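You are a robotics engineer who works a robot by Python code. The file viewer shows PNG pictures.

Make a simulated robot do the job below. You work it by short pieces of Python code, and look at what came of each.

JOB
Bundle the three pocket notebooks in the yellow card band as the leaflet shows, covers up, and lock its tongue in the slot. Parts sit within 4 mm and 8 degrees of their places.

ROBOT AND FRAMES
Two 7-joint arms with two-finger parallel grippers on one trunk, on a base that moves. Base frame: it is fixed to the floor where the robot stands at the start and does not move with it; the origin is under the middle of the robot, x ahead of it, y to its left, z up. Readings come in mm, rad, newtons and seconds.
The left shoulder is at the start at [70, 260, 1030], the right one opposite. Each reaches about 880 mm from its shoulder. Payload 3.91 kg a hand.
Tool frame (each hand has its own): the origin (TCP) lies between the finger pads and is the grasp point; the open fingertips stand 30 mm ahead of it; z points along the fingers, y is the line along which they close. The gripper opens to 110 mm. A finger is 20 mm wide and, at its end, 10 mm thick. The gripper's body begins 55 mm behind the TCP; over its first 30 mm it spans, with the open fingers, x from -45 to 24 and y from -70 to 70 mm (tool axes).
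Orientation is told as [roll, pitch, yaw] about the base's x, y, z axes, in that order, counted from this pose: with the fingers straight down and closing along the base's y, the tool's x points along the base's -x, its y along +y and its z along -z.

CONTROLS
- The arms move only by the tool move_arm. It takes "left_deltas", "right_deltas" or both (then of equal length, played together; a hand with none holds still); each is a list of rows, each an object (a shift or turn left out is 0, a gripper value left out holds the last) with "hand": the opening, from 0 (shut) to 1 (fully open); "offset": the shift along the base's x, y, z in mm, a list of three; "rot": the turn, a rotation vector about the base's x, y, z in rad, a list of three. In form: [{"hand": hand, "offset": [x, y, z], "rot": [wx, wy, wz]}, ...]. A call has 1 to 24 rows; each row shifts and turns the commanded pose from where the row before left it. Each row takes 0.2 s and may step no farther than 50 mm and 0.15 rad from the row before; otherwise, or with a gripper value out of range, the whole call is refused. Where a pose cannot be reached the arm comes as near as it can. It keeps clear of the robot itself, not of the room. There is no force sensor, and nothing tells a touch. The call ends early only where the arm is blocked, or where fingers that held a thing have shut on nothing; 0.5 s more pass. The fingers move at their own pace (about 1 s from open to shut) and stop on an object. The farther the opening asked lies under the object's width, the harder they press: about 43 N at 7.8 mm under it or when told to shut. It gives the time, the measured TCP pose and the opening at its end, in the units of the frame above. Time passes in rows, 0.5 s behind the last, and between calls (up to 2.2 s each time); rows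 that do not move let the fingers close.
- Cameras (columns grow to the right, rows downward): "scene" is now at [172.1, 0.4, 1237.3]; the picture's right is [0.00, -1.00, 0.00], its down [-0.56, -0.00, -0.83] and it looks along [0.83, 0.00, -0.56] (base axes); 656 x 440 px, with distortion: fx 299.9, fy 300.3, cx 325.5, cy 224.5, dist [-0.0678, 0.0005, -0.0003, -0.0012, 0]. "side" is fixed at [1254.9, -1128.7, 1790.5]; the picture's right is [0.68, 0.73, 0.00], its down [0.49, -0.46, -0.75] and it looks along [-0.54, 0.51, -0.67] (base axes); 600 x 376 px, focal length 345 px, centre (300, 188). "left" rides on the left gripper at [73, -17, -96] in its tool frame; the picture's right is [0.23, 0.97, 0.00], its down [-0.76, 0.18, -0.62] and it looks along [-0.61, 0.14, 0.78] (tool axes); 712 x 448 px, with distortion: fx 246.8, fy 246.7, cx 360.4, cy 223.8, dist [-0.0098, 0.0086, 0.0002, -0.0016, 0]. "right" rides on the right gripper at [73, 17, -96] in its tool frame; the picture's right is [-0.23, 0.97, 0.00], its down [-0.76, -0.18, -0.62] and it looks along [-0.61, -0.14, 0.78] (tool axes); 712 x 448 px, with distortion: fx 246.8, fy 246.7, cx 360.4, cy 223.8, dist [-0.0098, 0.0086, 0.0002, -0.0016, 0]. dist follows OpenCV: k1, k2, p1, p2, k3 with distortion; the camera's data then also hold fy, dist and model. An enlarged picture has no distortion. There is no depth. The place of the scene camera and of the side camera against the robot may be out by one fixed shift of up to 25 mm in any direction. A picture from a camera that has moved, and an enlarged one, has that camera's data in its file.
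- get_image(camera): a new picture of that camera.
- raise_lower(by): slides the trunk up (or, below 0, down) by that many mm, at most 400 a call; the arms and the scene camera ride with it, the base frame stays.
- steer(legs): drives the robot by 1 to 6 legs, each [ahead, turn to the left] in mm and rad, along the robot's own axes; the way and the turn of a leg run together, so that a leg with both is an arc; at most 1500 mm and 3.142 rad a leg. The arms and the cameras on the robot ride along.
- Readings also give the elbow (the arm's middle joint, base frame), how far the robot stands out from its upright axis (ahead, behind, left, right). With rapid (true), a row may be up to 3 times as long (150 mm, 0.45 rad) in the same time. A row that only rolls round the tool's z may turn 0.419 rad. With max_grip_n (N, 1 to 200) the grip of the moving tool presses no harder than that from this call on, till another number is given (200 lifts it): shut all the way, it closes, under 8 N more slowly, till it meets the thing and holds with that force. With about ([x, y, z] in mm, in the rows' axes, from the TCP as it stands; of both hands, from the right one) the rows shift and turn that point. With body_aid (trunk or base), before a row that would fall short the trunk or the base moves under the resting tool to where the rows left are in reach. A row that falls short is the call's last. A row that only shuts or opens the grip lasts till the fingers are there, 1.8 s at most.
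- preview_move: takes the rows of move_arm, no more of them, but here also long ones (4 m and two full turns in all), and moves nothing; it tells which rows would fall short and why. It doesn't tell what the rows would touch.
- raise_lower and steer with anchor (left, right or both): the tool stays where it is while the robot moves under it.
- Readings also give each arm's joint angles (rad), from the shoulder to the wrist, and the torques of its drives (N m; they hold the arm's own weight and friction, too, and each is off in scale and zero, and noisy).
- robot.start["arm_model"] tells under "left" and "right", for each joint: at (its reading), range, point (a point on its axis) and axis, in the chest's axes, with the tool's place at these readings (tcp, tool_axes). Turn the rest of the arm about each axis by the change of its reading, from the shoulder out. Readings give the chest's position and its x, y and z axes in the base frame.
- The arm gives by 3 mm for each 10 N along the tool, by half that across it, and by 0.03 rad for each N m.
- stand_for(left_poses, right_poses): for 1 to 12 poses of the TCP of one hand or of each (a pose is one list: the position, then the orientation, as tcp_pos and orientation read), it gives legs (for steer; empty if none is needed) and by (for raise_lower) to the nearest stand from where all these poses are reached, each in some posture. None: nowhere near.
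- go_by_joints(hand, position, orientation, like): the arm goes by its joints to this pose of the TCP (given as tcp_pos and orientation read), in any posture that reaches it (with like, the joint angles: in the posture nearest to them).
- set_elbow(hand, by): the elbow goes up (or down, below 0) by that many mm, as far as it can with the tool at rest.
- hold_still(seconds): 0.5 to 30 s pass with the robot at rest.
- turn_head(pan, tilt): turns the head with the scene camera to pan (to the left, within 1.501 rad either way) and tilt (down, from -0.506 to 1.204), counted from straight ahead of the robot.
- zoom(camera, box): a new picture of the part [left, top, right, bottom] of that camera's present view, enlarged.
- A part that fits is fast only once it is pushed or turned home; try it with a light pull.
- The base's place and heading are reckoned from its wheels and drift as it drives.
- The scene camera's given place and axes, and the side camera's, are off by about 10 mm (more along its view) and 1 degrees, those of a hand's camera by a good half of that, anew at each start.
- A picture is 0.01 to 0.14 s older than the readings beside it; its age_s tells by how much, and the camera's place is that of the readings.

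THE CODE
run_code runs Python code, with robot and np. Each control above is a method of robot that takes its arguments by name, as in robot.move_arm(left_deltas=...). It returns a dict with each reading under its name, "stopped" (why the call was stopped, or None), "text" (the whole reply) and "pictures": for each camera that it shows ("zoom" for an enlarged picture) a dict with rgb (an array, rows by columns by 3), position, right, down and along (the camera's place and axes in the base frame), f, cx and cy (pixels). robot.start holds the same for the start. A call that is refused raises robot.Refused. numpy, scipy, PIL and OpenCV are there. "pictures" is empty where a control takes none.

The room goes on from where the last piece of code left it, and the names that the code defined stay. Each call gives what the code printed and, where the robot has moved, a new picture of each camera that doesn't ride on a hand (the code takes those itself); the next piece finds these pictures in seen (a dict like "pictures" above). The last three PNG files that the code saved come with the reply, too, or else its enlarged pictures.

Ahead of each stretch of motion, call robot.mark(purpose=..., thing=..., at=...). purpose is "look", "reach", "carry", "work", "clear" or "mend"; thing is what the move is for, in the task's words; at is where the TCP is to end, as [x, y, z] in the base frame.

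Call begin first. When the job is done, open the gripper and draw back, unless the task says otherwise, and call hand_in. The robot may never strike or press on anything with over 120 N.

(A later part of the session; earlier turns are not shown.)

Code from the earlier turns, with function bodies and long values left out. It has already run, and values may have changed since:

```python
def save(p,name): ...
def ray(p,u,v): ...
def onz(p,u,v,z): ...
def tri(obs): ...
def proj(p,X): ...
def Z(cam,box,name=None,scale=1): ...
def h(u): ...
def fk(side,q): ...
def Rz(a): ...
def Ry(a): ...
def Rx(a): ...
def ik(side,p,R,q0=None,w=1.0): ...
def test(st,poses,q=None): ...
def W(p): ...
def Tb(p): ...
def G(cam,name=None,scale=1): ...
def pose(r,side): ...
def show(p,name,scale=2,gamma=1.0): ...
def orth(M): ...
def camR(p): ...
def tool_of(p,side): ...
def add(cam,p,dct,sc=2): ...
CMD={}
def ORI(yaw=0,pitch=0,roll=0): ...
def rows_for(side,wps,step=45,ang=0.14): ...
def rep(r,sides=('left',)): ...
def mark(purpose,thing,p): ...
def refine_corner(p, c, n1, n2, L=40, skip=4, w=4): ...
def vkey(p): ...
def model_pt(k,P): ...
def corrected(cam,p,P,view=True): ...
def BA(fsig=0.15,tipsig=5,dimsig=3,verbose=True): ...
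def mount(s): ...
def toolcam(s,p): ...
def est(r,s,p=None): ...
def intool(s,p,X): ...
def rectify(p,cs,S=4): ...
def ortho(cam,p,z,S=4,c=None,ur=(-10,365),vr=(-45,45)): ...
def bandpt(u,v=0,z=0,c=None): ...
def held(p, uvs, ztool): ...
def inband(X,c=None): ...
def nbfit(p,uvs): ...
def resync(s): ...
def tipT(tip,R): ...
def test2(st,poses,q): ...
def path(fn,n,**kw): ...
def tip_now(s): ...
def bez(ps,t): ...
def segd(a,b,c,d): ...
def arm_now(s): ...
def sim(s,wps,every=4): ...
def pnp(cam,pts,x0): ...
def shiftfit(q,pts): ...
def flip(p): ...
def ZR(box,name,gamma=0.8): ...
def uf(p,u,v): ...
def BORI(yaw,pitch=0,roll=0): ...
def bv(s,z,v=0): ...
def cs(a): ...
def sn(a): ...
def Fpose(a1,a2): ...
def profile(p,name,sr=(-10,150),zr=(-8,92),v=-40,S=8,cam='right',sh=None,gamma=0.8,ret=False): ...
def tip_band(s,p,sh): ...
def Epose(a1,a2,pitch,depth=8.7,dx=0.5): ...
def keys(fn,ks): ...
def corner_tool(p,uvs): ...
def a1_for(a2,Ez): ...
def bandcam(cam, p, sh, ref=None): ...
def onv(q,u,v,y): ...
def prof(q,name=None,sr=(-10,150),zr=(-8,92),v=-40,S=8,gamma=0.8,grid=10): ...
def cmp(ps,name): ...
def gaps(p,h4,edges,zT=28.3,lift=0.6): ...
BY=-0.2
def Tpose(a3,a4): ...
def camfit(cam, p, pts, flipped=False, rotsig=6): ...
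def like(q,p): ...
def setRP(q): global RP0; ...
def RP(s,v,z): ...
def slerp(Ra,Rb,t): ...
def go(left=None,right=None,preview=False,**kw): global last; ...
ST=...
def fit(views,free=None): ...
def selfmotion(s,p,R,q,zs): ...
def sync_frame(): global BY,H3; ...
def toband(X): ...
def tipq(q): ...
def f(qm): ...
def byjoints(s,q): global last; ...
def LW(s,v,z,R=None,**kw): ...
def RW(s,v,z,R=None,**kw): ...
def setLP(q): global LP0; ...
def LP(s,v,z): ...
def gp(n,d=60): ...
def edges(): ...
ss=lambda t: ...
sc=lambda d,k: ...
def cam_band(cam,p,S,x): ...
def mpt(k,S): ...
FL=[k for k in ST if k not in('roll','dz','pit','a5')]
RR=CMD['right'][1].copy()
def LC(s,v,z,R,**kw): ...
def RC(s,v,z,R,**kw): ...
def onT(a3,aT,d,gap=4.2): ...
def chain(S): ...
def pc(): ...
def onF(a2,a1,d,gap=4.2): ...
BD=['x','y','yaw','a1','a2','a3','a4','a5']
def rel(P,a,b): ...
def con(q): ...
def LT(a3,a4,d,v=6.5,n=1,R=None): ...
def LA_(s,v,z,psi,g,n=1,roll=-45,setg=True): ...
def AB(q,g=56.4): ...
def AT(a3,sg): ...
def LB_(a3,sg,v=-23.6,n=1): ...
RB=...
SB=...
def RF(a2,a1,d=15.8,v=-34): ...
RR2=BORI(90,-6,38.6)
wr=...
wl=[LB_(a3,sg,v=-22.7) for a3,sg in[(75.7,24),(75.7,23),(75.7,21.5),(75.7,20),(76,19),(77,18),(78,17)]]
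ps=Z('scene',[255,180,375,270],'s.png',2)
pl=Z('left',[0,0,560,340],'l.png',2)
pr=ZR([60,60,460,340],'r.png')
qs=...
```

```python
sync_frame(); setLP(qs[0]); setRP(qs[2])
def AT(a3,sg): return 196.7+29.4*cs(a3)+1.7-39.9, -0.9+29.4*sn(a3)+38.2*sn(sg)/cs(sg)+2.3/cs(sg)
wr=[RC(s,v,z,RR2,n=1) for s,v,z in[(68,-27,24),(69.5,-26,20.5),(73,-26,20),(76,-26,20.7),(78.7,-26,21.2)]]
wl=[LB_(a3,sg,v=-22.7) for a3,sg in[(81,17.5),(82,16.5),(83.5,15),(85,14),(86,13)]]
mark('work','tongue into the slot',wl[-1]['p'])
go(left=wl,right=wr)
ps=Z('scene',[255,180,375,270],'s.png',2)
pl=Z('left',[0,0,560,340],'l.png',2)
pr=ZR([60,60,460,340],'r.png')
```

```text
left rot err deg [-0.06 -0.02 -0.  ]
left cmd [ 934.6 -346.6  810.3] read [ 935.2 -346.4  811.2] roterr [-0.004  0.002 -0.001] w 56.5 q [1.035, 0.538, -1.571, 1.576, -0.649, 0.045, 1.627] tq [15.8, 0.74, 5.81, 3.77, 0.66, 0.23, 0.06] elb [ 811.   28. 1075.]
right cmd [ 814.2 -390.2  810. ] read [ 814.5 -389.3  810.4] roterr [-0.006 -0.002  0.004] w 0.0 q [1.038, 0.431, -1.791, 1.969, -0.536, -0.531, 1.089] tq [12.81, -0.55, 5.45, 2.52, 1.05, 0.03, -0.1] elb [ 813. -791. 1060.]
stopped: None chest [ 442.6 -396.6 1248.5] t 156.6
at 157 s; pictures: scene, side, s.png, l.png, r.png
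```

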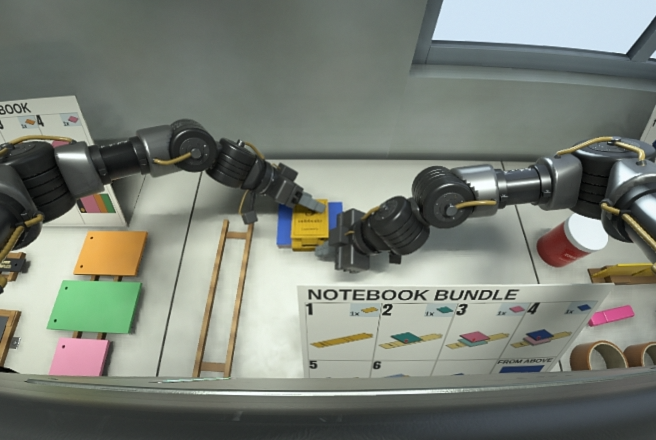

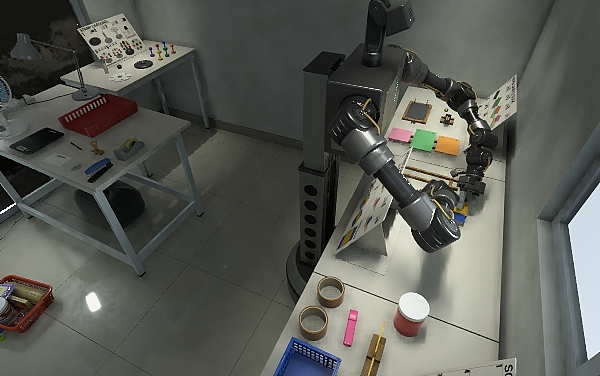

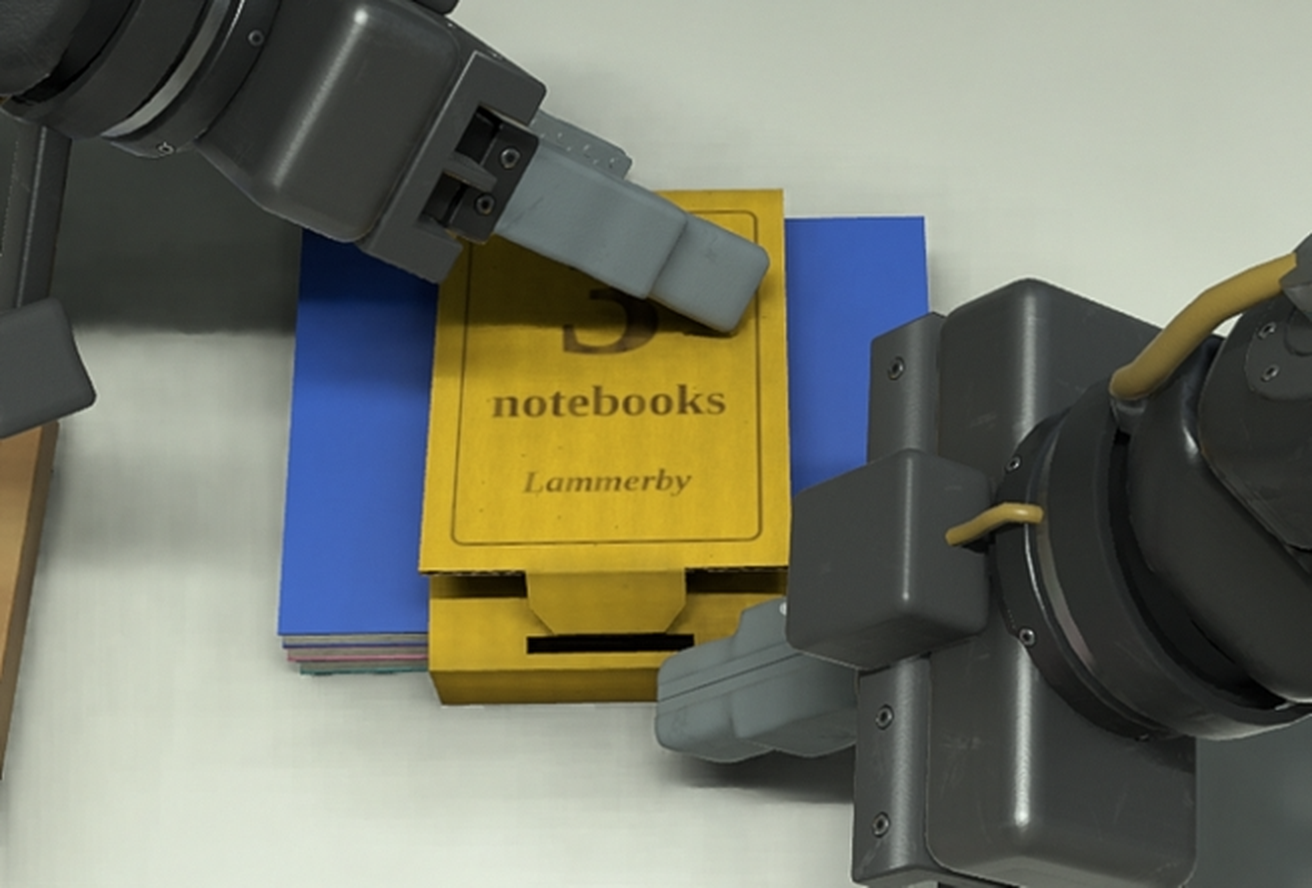

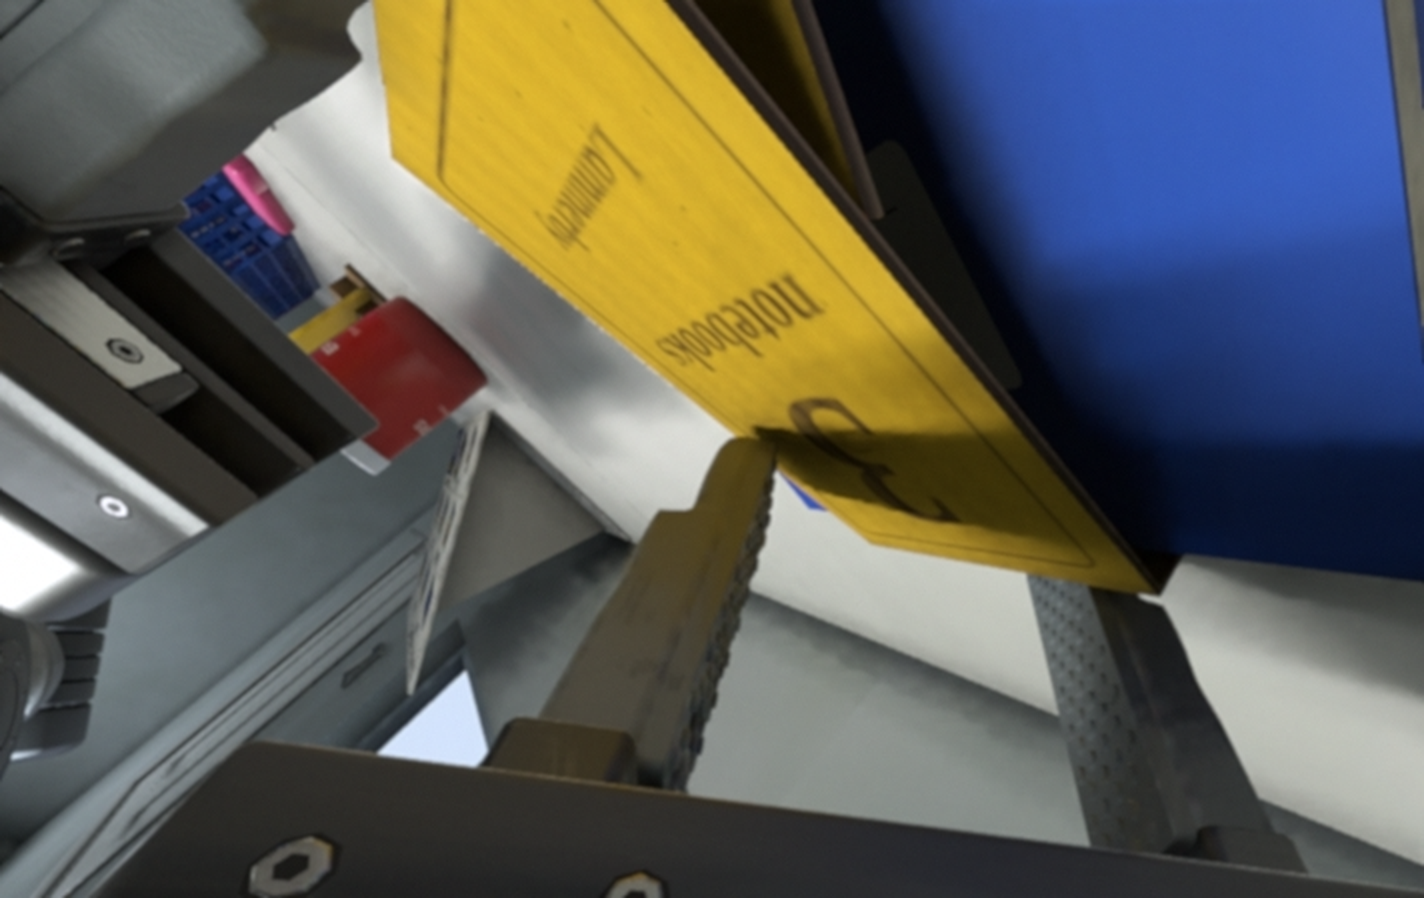

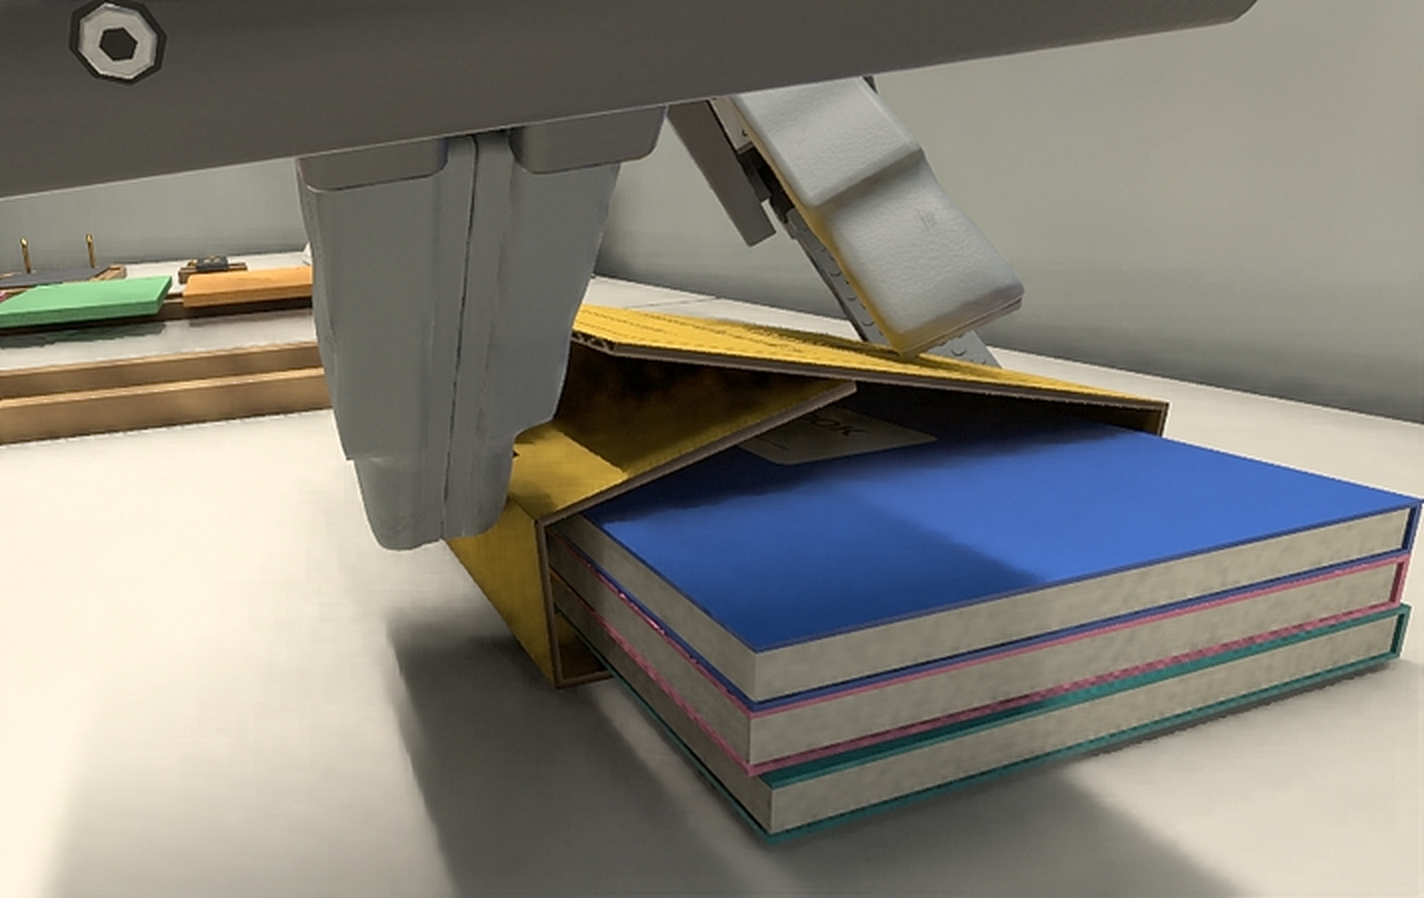

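```python
ST.update(a3=86,a4=81,a2=86,a1=77)
qs=fit([('left',pl,False,{'h4:L:o':(1160,597),'h4:R:o':(871,544),'h5:R:o':(392,157),'F:L:m':(875,217)}),
 ('scene',ps,False,{'h5:L:m':(419,574),'h5:R:m':(790,568),'G:L:o':(555,634),'G:R:o':(664,632),'h4:R:o':(783,188),'b:NL:1':(277,634),'b:FR:1':(924,216),'h1:L:o':(428,671),'h2:L:o':(442,705),'t:NL:0':(301,675),'so:L:o':(527,653),'si:L:o':(527,636),'si:R:o':(694,633)}),
 ('right',pr,True,{'h4:R:o':(1168,403),'h5:R:m':(613,349),'h1:R:m':(539,522),'h2:R:m':(557,685),'F:R:m':(856,386),'b:NR:1':(755,651),'b:NR:0':(754,711),'p:NR:0':(749,774),'t:NR:0':(771,843),'t:FR:0':(1402,655),'t:FR:1':(1411,605)})],free=BD+['bs','ts'])
pc(); edges(); print(AB(qs[0]),AT(86,13),rel(AB(qs[0])[0],'h4','h5'),con(qs[2]))
pz=Z('scene',[285,225,335,260],'z.png',1.5)
pl2=Z('left',[0,0,712,448],'l2.png',2)
```

```text
x=945.6(0.9) y=-353.4(0.9) yaw=0.1(0.2) a1=80.4(0.5) a2=85.1(0.4) a3=84.9(0.5) a4=83.5(0.5) a5=83.3(1.1) bs=0.0(0.2) ts=1.0(0.2)
left [-0.2  0.8 -0.7 -0.9 -0.1 -4.4] tip [187.6 -13.1  28.5] rms 0.4 []
scene [0.8 0.  0.7 1.  2.2 0.2] tip  rms 0.5 []
right [ 0.1 -0.8  0.6 -0.6  1.5  4.3] tip [ 68.8 -18.9  25.5] rms 0.6 []
{'h2': [82.4, -0.9], 'h3': [196.7, -0.9], 'h1': [80.1, 26.2], 'F': [133.6, 40.0], 'so': [83.0, 27.0], 'si': [86.9, 27.9], 'h4': [199.3, 28.4], 'h5': [92.4, 50.4], 'G': [86.3, 32.0], 'Gm': [89.2, 40.9]}
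t far edge at v=-40,+40: [np.float64(196.4), np.float64(195.6)] near edge at v=-17,17 [np.float64(91.2), np.float64(90.8)] v -0.7
p far edge at v=-40,+40: [np.float64(195.3), np.float64(195.4)] near edge at v=-17,17 [np.float64(90.4), np.float64(90.4)] v 0.6
b far edge at v=-40,+40: [np.float64(195.0), np.float64(195.0)] near edge at v=-17,17 [np.float64(90.0), np.float64(90.0)] v 0.3
(array([161.259, -22.542,  38.16 ]), array([201.275,   5.327,   9.823])) (np.float64(160.55084032807724), np.float64(39.60804742656014)) (39.3, 1.9) [ 78.317 -26.334  20.907]
at 157 s; pictures: z.png, l2.png
```

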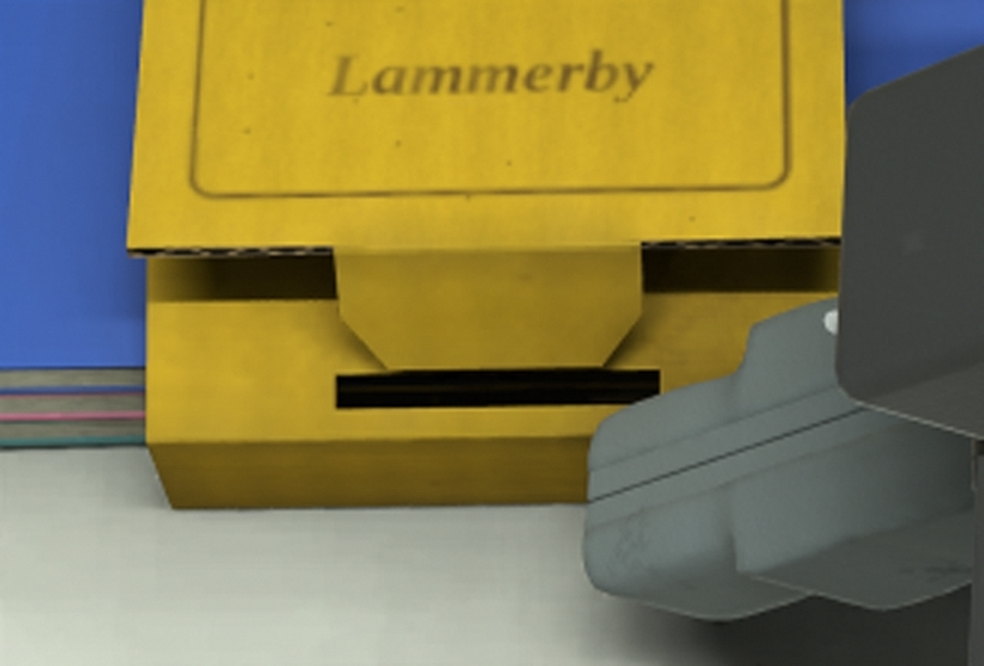

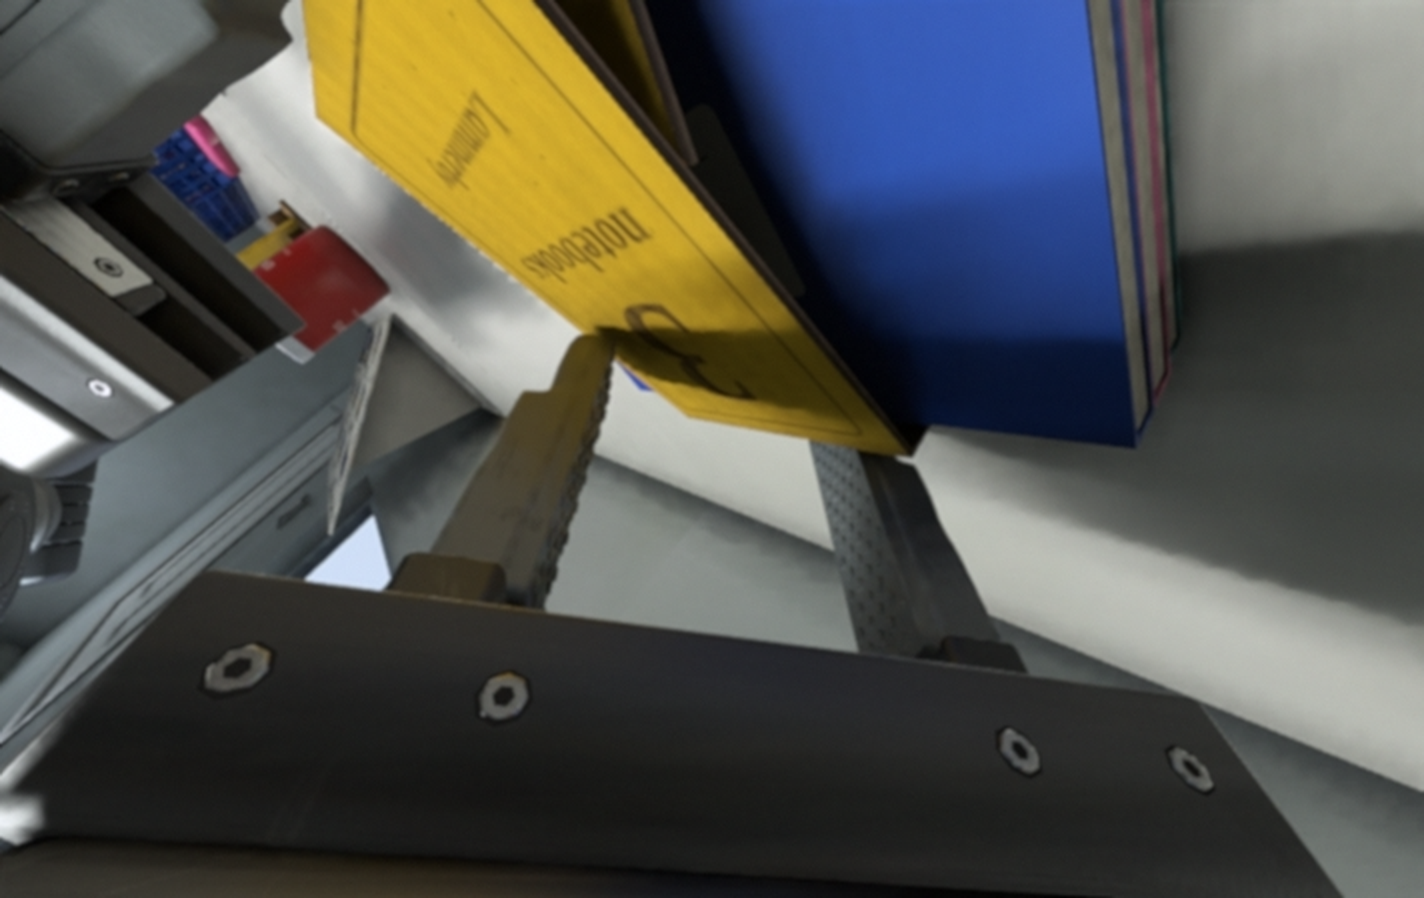

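```python
sync_frame(); setLP(qs[0]); setRP(qs[2])
def LB2(Bs,sg,psi,Bv=5.3,n=1,g=56.4,dz=0):
    y=Rz(-BY)@BORI(270+psi,0,-45)[:,1]*g
    As=Bs-y[0]; Az=28.5+(y[0]-2)*sn(sg)/cs(sg)+1.9+dz
    return LA_(As,Bv-y[1],Az,psi,g,n=n,setg=False)
print(LB2(201.3,11.6,45)['p'],CMD['left'][0])
wl=[LB2(200.4,11.6,45),LB2(200.4,10.6,44),LB2(200.3,9,42.5),LB2(200.1,7.3,41)]
wr=[RC(79.1,-26.3,21,RR2,n=1)]
mark('work','tongue into the slot',wl[-1]['p'])
go(left=wl,right=wr)
ps=Z('scene',[255,180,375,270],'s.png',2)
pz=Z('scene',[285,225,335,260],'z.png',1.5)
pl=Z('left',[0,0,560,340])
pr=ZR([60,60,460,340],'r.png')
```

```text
left rot err deg [-0.23  0.04 -0.16]
[ 934.625 -346.732  810.394] [ 934.567 -346.556  810.324]
left cmd [ 931.6 -346.   809.1] read [ 931.6 -346.6  808.7] roterr [-0.006 -0.003 -0.   ] w 56.5 q [1.031, 0.545, -1.583, 1.59, -0.632, 0.037, 1.559] tq [16.1, 1.48, 6.69, 3.65, 0.98, 0.35, 0.04] elb [ 810.   30. 1074.]
right cmd [ 815.1 -390.1  810.2] read [ 814.5 -389.3  810.5] roterr [-0.006 -0.002  0.004] w 0.0 q [1.038, 0.431, -1.791, 1.969, -0.536, -0.532, 1.091] tq [12.24, 0.42, 5.22, 2.76, 1.06, 0.05, -0.17] elb [ 813. -791. 1060.]
stopped: None chest [ 442.6 -396.5 1248.5] t 157.9
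at 158 s; pictures: scene, side, s.png, z.png, r.png
```

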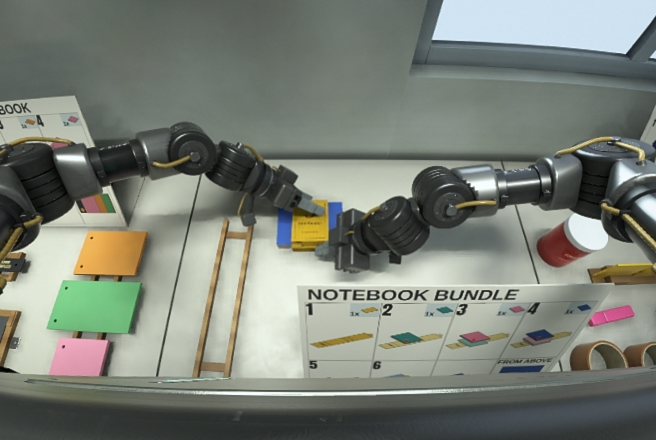

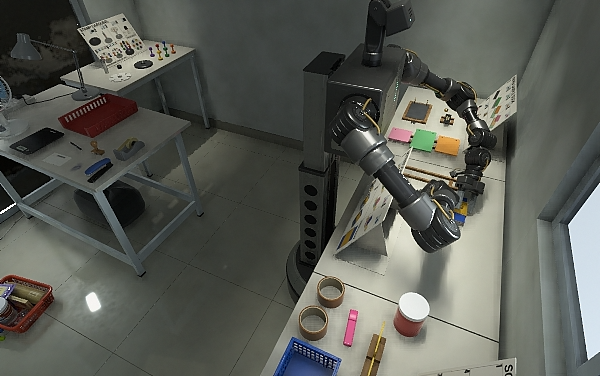

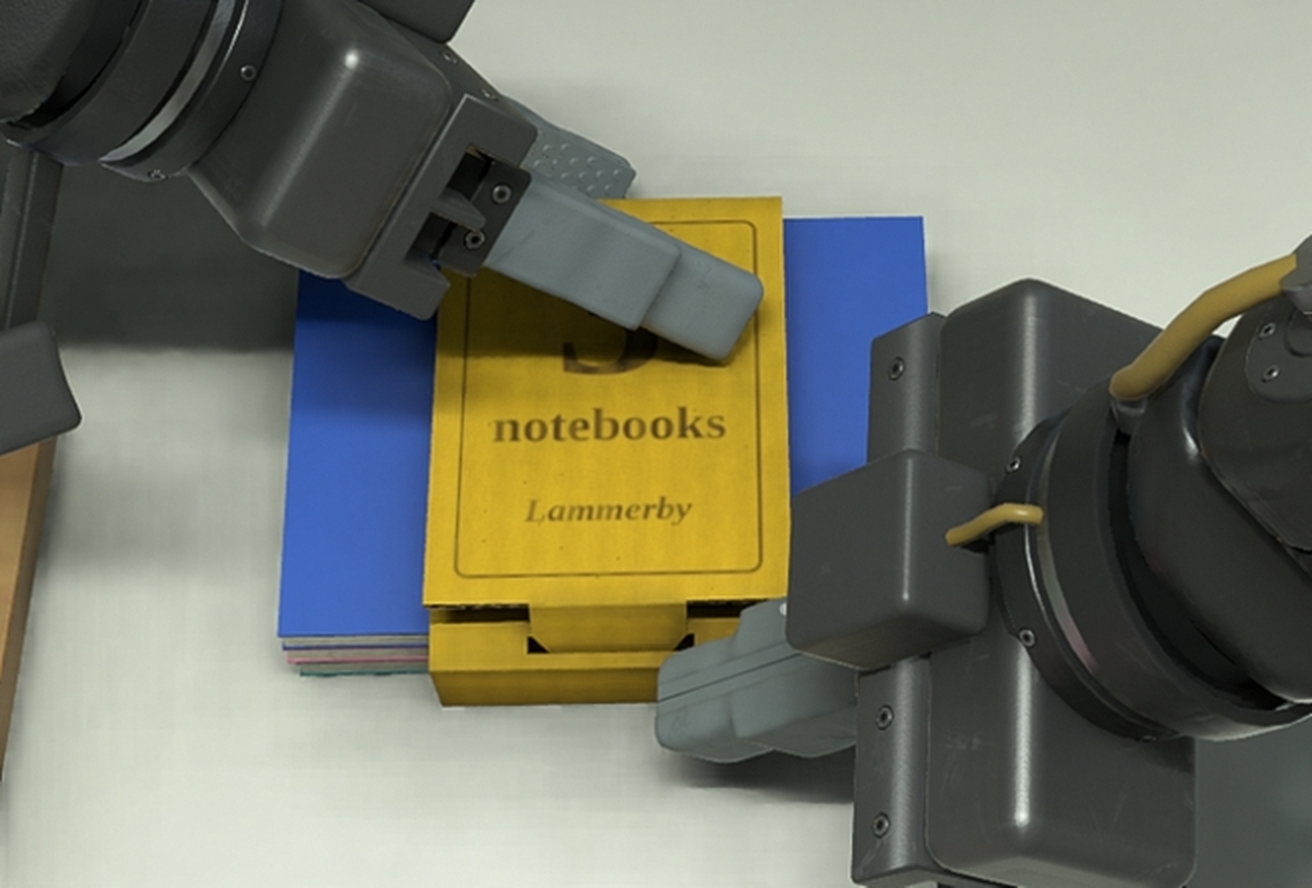

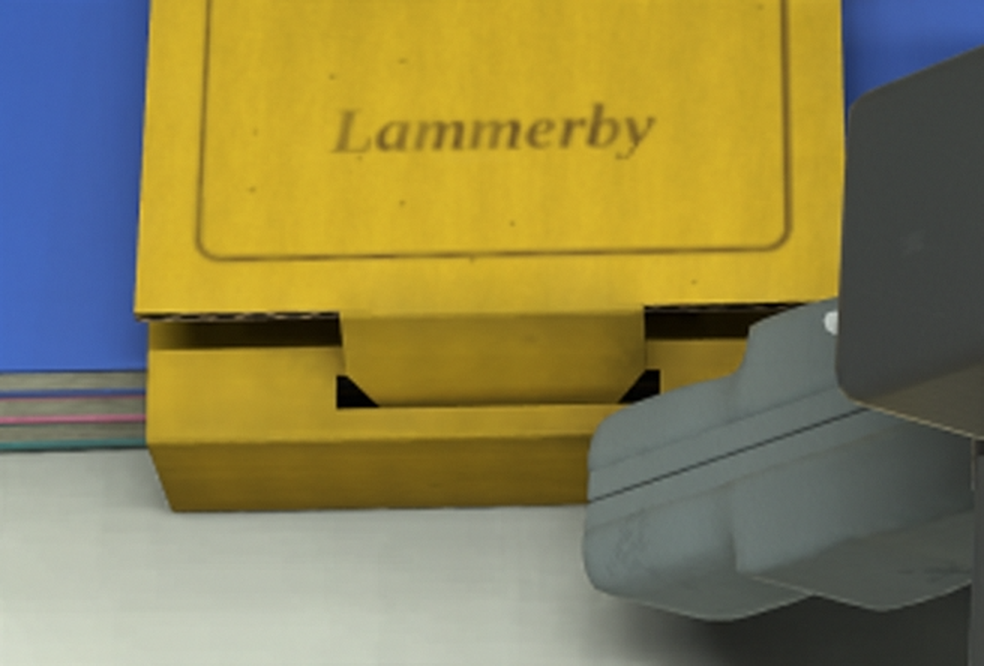

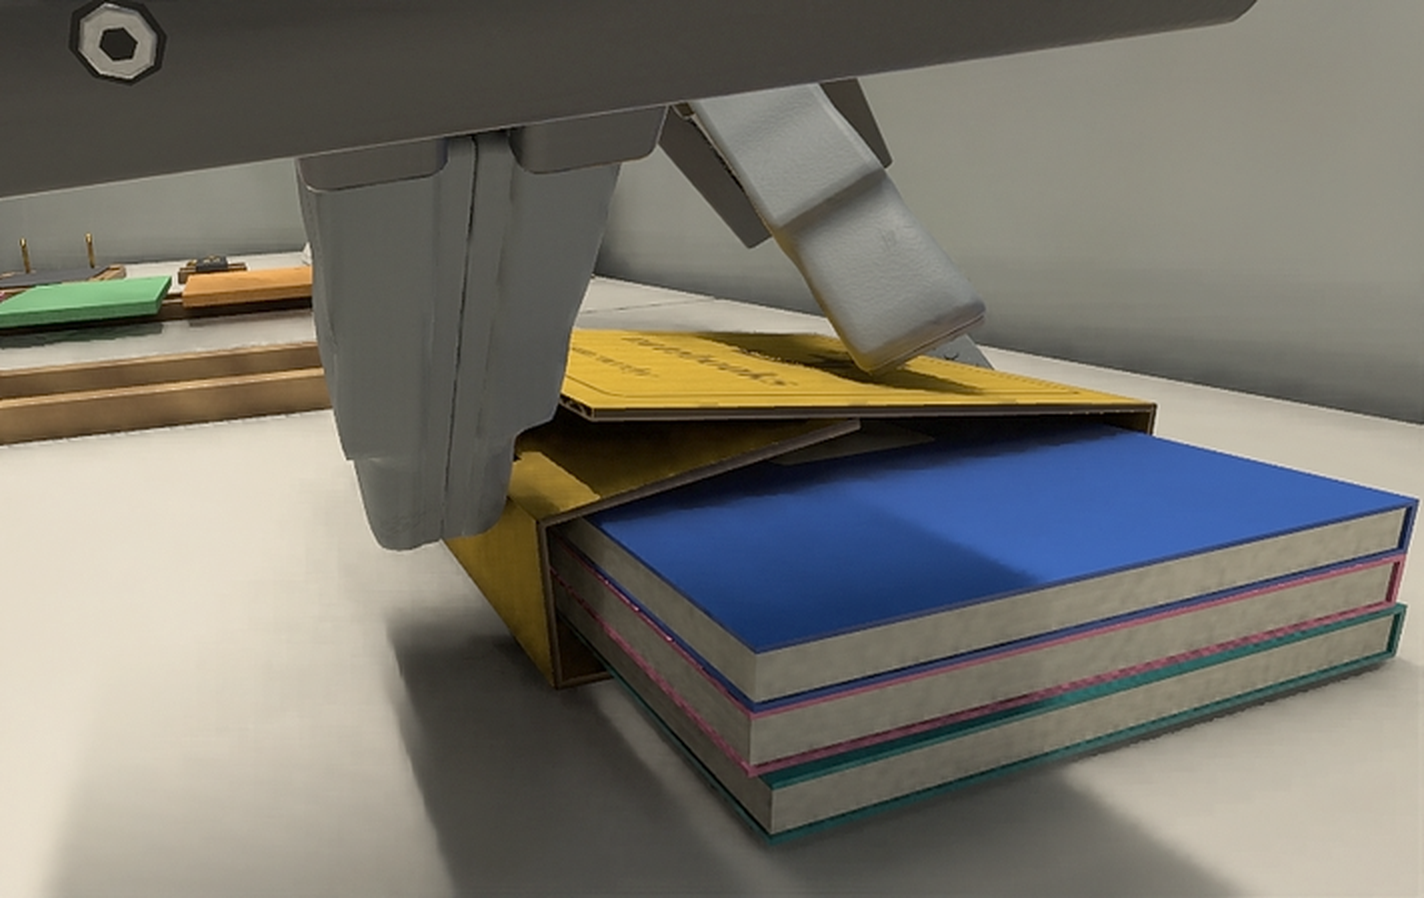

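```python
ST.update(a3=88,a4=85,a2=86,a1=85)
qs=fit([('scene',ps,False,{'h5:L:m':(423,607),'h5:R:m':(789,601),'h4:R:o':(781,196),'b:NL:1':(277,636),'b:FR:1':(922,216),'h1:L:o':(428,671),'h2:L:o':(442,707),'t:NL:0':(301,677),'so:L:o':(527,653),'si:L:o':(527,636),'si:R:o':(694,633)}),
 ('right',pr,True,{'h4:R:o':(1157,403),'h5:R:m':(594,412),'h1:R:m':(539,522),'h2:R:m':(557,685),'F:R:m':(859,425),'b:NR:1':(755,651),'b:NR:0':(754,711),'p:NR:0':(749,774),'t:NR:0':(771,843),'t:FR:0':(1398,654),'t:FR:1':(1407,604),'b:FR:1':(1419,499)})],free=BD[:-1])
pc(); print(con(qs[1]))
Bs=200.1-(chain(ST)['h4'][0][0]-196.9); print(Bs); assert 198<Bs<200.5
wl=[LB2(200.1+(Bs-200.1)*t,7.3*(1-t),41-7*t,Bv=5.3-1.5*t) for t in(.2,.4,.6,.8,1)]
wr=[dict(n=2),RC(80.6,-26.3,21,RR2,n=3)]
mark('work','tongue into the slot',wl[-1]['p'])
go(left=wl,right=wr)
ps=Z('scene',[255,180,375,270],'s.png',2)
pz=Z('scene',[285,225,335,260],'z.png',1.5)
pl=Z('left',[0,0,560,340])
pr=ZR([60,60,460,340],'r.png')
```

```text
x=945.4(1.2) y=-352.5(1.2) yaw=0.1(0.2) a1=86.9(0.4) a2=85.6(0.4) a3=88.5(0.4) a4=84.6(0.5)
scene [ 0.3  0.7  1.9  1.4  4.7 -2.3] tip  rms 0.5 []
right [-0.  -0.1  0.5 -1.   1.5  1.6] tip [ 68.9 -19.   25.6] rms 0.6 []
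{'h2': [82.4, -0.9], 'h3': [196.7, -0.9], 'h1': [80.3, 26.2], 'F': [135.2, 33.4], 'so': [83.3, 26.6], 'si': [87.3, 27.1], 'h4': [197.5, 28.5], 'h5': [89.0, 41.6], 'G': [84.5, 22.8], 'Gm': [86.7, 31.8]}
[ 78.367 -26.412  20.977]
199.5362589376335
left cmd [ 928.1 -346.1  806.3] read [ 928.4 -345.7  807.4] roterr [-0.004 -0.004  0.002] w 56.5 q [1.035, 0.546, -1.604, 1.599, -0.611, 0.031, 1.443] tq [15.63, 2.16, 5.04, 4.03, 0.66, 0.27, -0.01] elb [ 807.   30. 1077.]
right cmd [ 816.6 -390.1  810.2] read [ 815.2 -389.9  808.7] roterr [-0.007 -0.003  0.005] w 0.0 q [1.04, 0.431, -1.789, 1.963, -0.536, -0.527, 1.089] tq [11.82, -0.38, 5.42, 2.83, 1.03, -0.02, -0.17] elb [ 813. -791. 1060.]
stopped: None chest [ 442.6 -396.6 1248.6] t 159.4
at 159 s; pictures: scene, side, s.png, z.png, r.png
```

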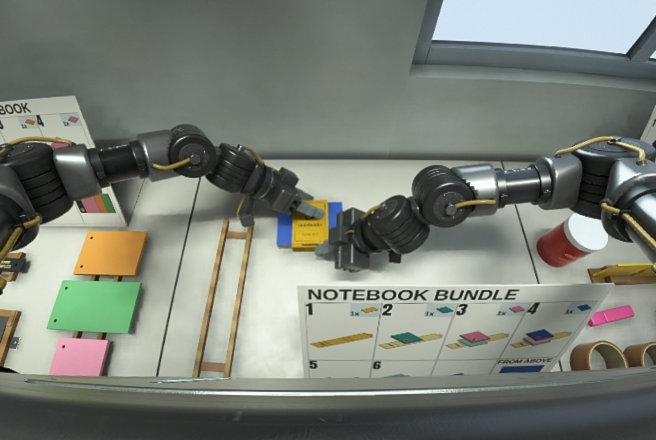

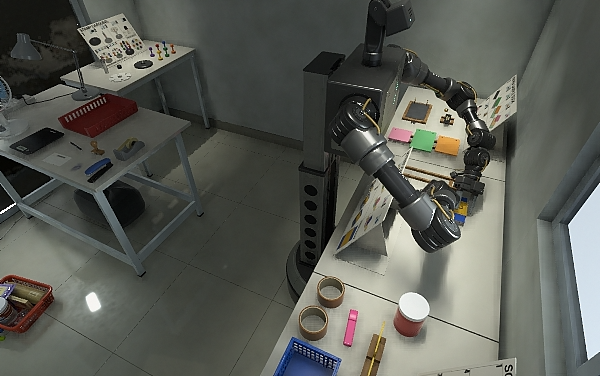

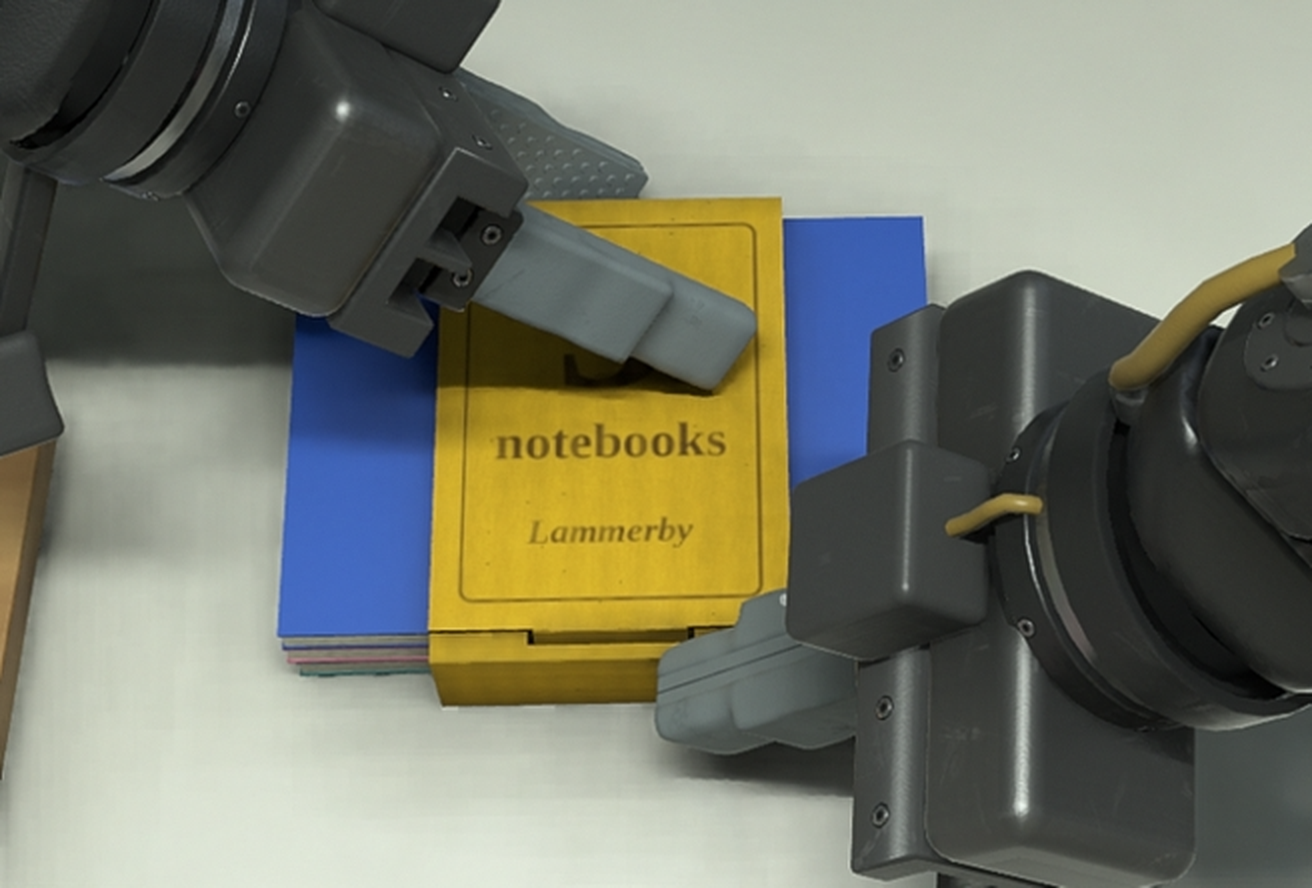

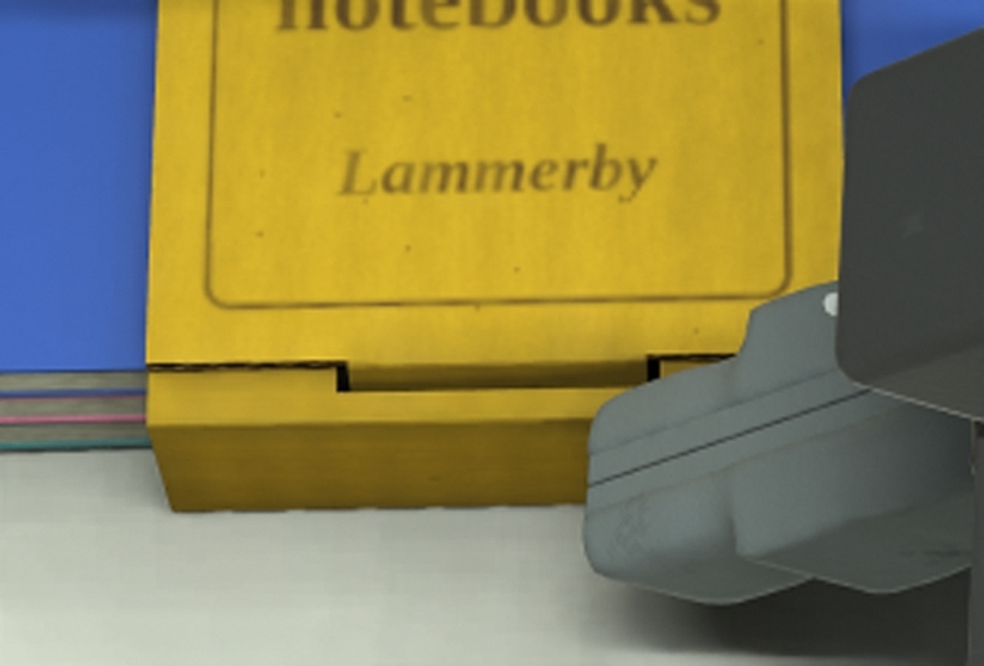

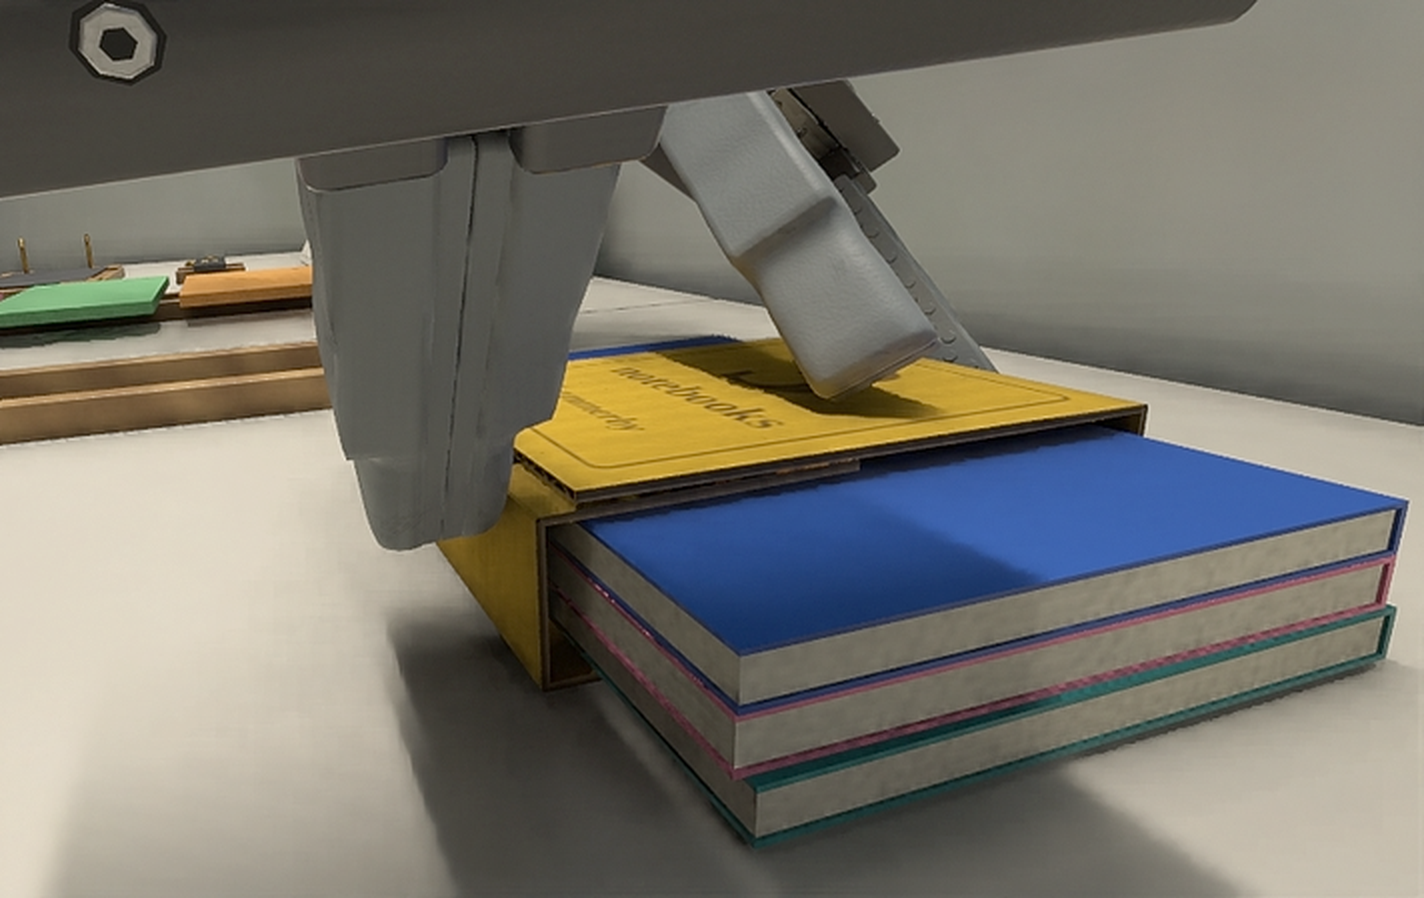

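```python
wl=[LB2(Bs,0,34,Bv=3.8,dz=-2.2,n=3)]
mark('work','tongue into the slot',wl[-1]['p'])
go(left=wl)
ps=Z('scene',[255,180,375,270],'s.png',2)
pz=Z('scene',[285,225,335,260],'z.png',1.5)
pr=ZR([60,60,460,340],'r.png')
```

```text
left cmd [ 928.1 -346.1  804.1] read [ 927.1 -345.8  807.5] roterr [-0.007 -0.001 -0.   ] w 56.5 q [1.033, 0.545, -1.604, 1.593, -0.609, 0.038, 1.44] tq [15.03, 1.57, 5.65, 2.89, 0.53, 0.0, 0.0] elb [ 808.   33. 1076.]
stopped: None chest [ 442.3 -396.5 1248.6] t 160.0
at 160 s; pictures: scene, side, s.png, z.png, r.png
```

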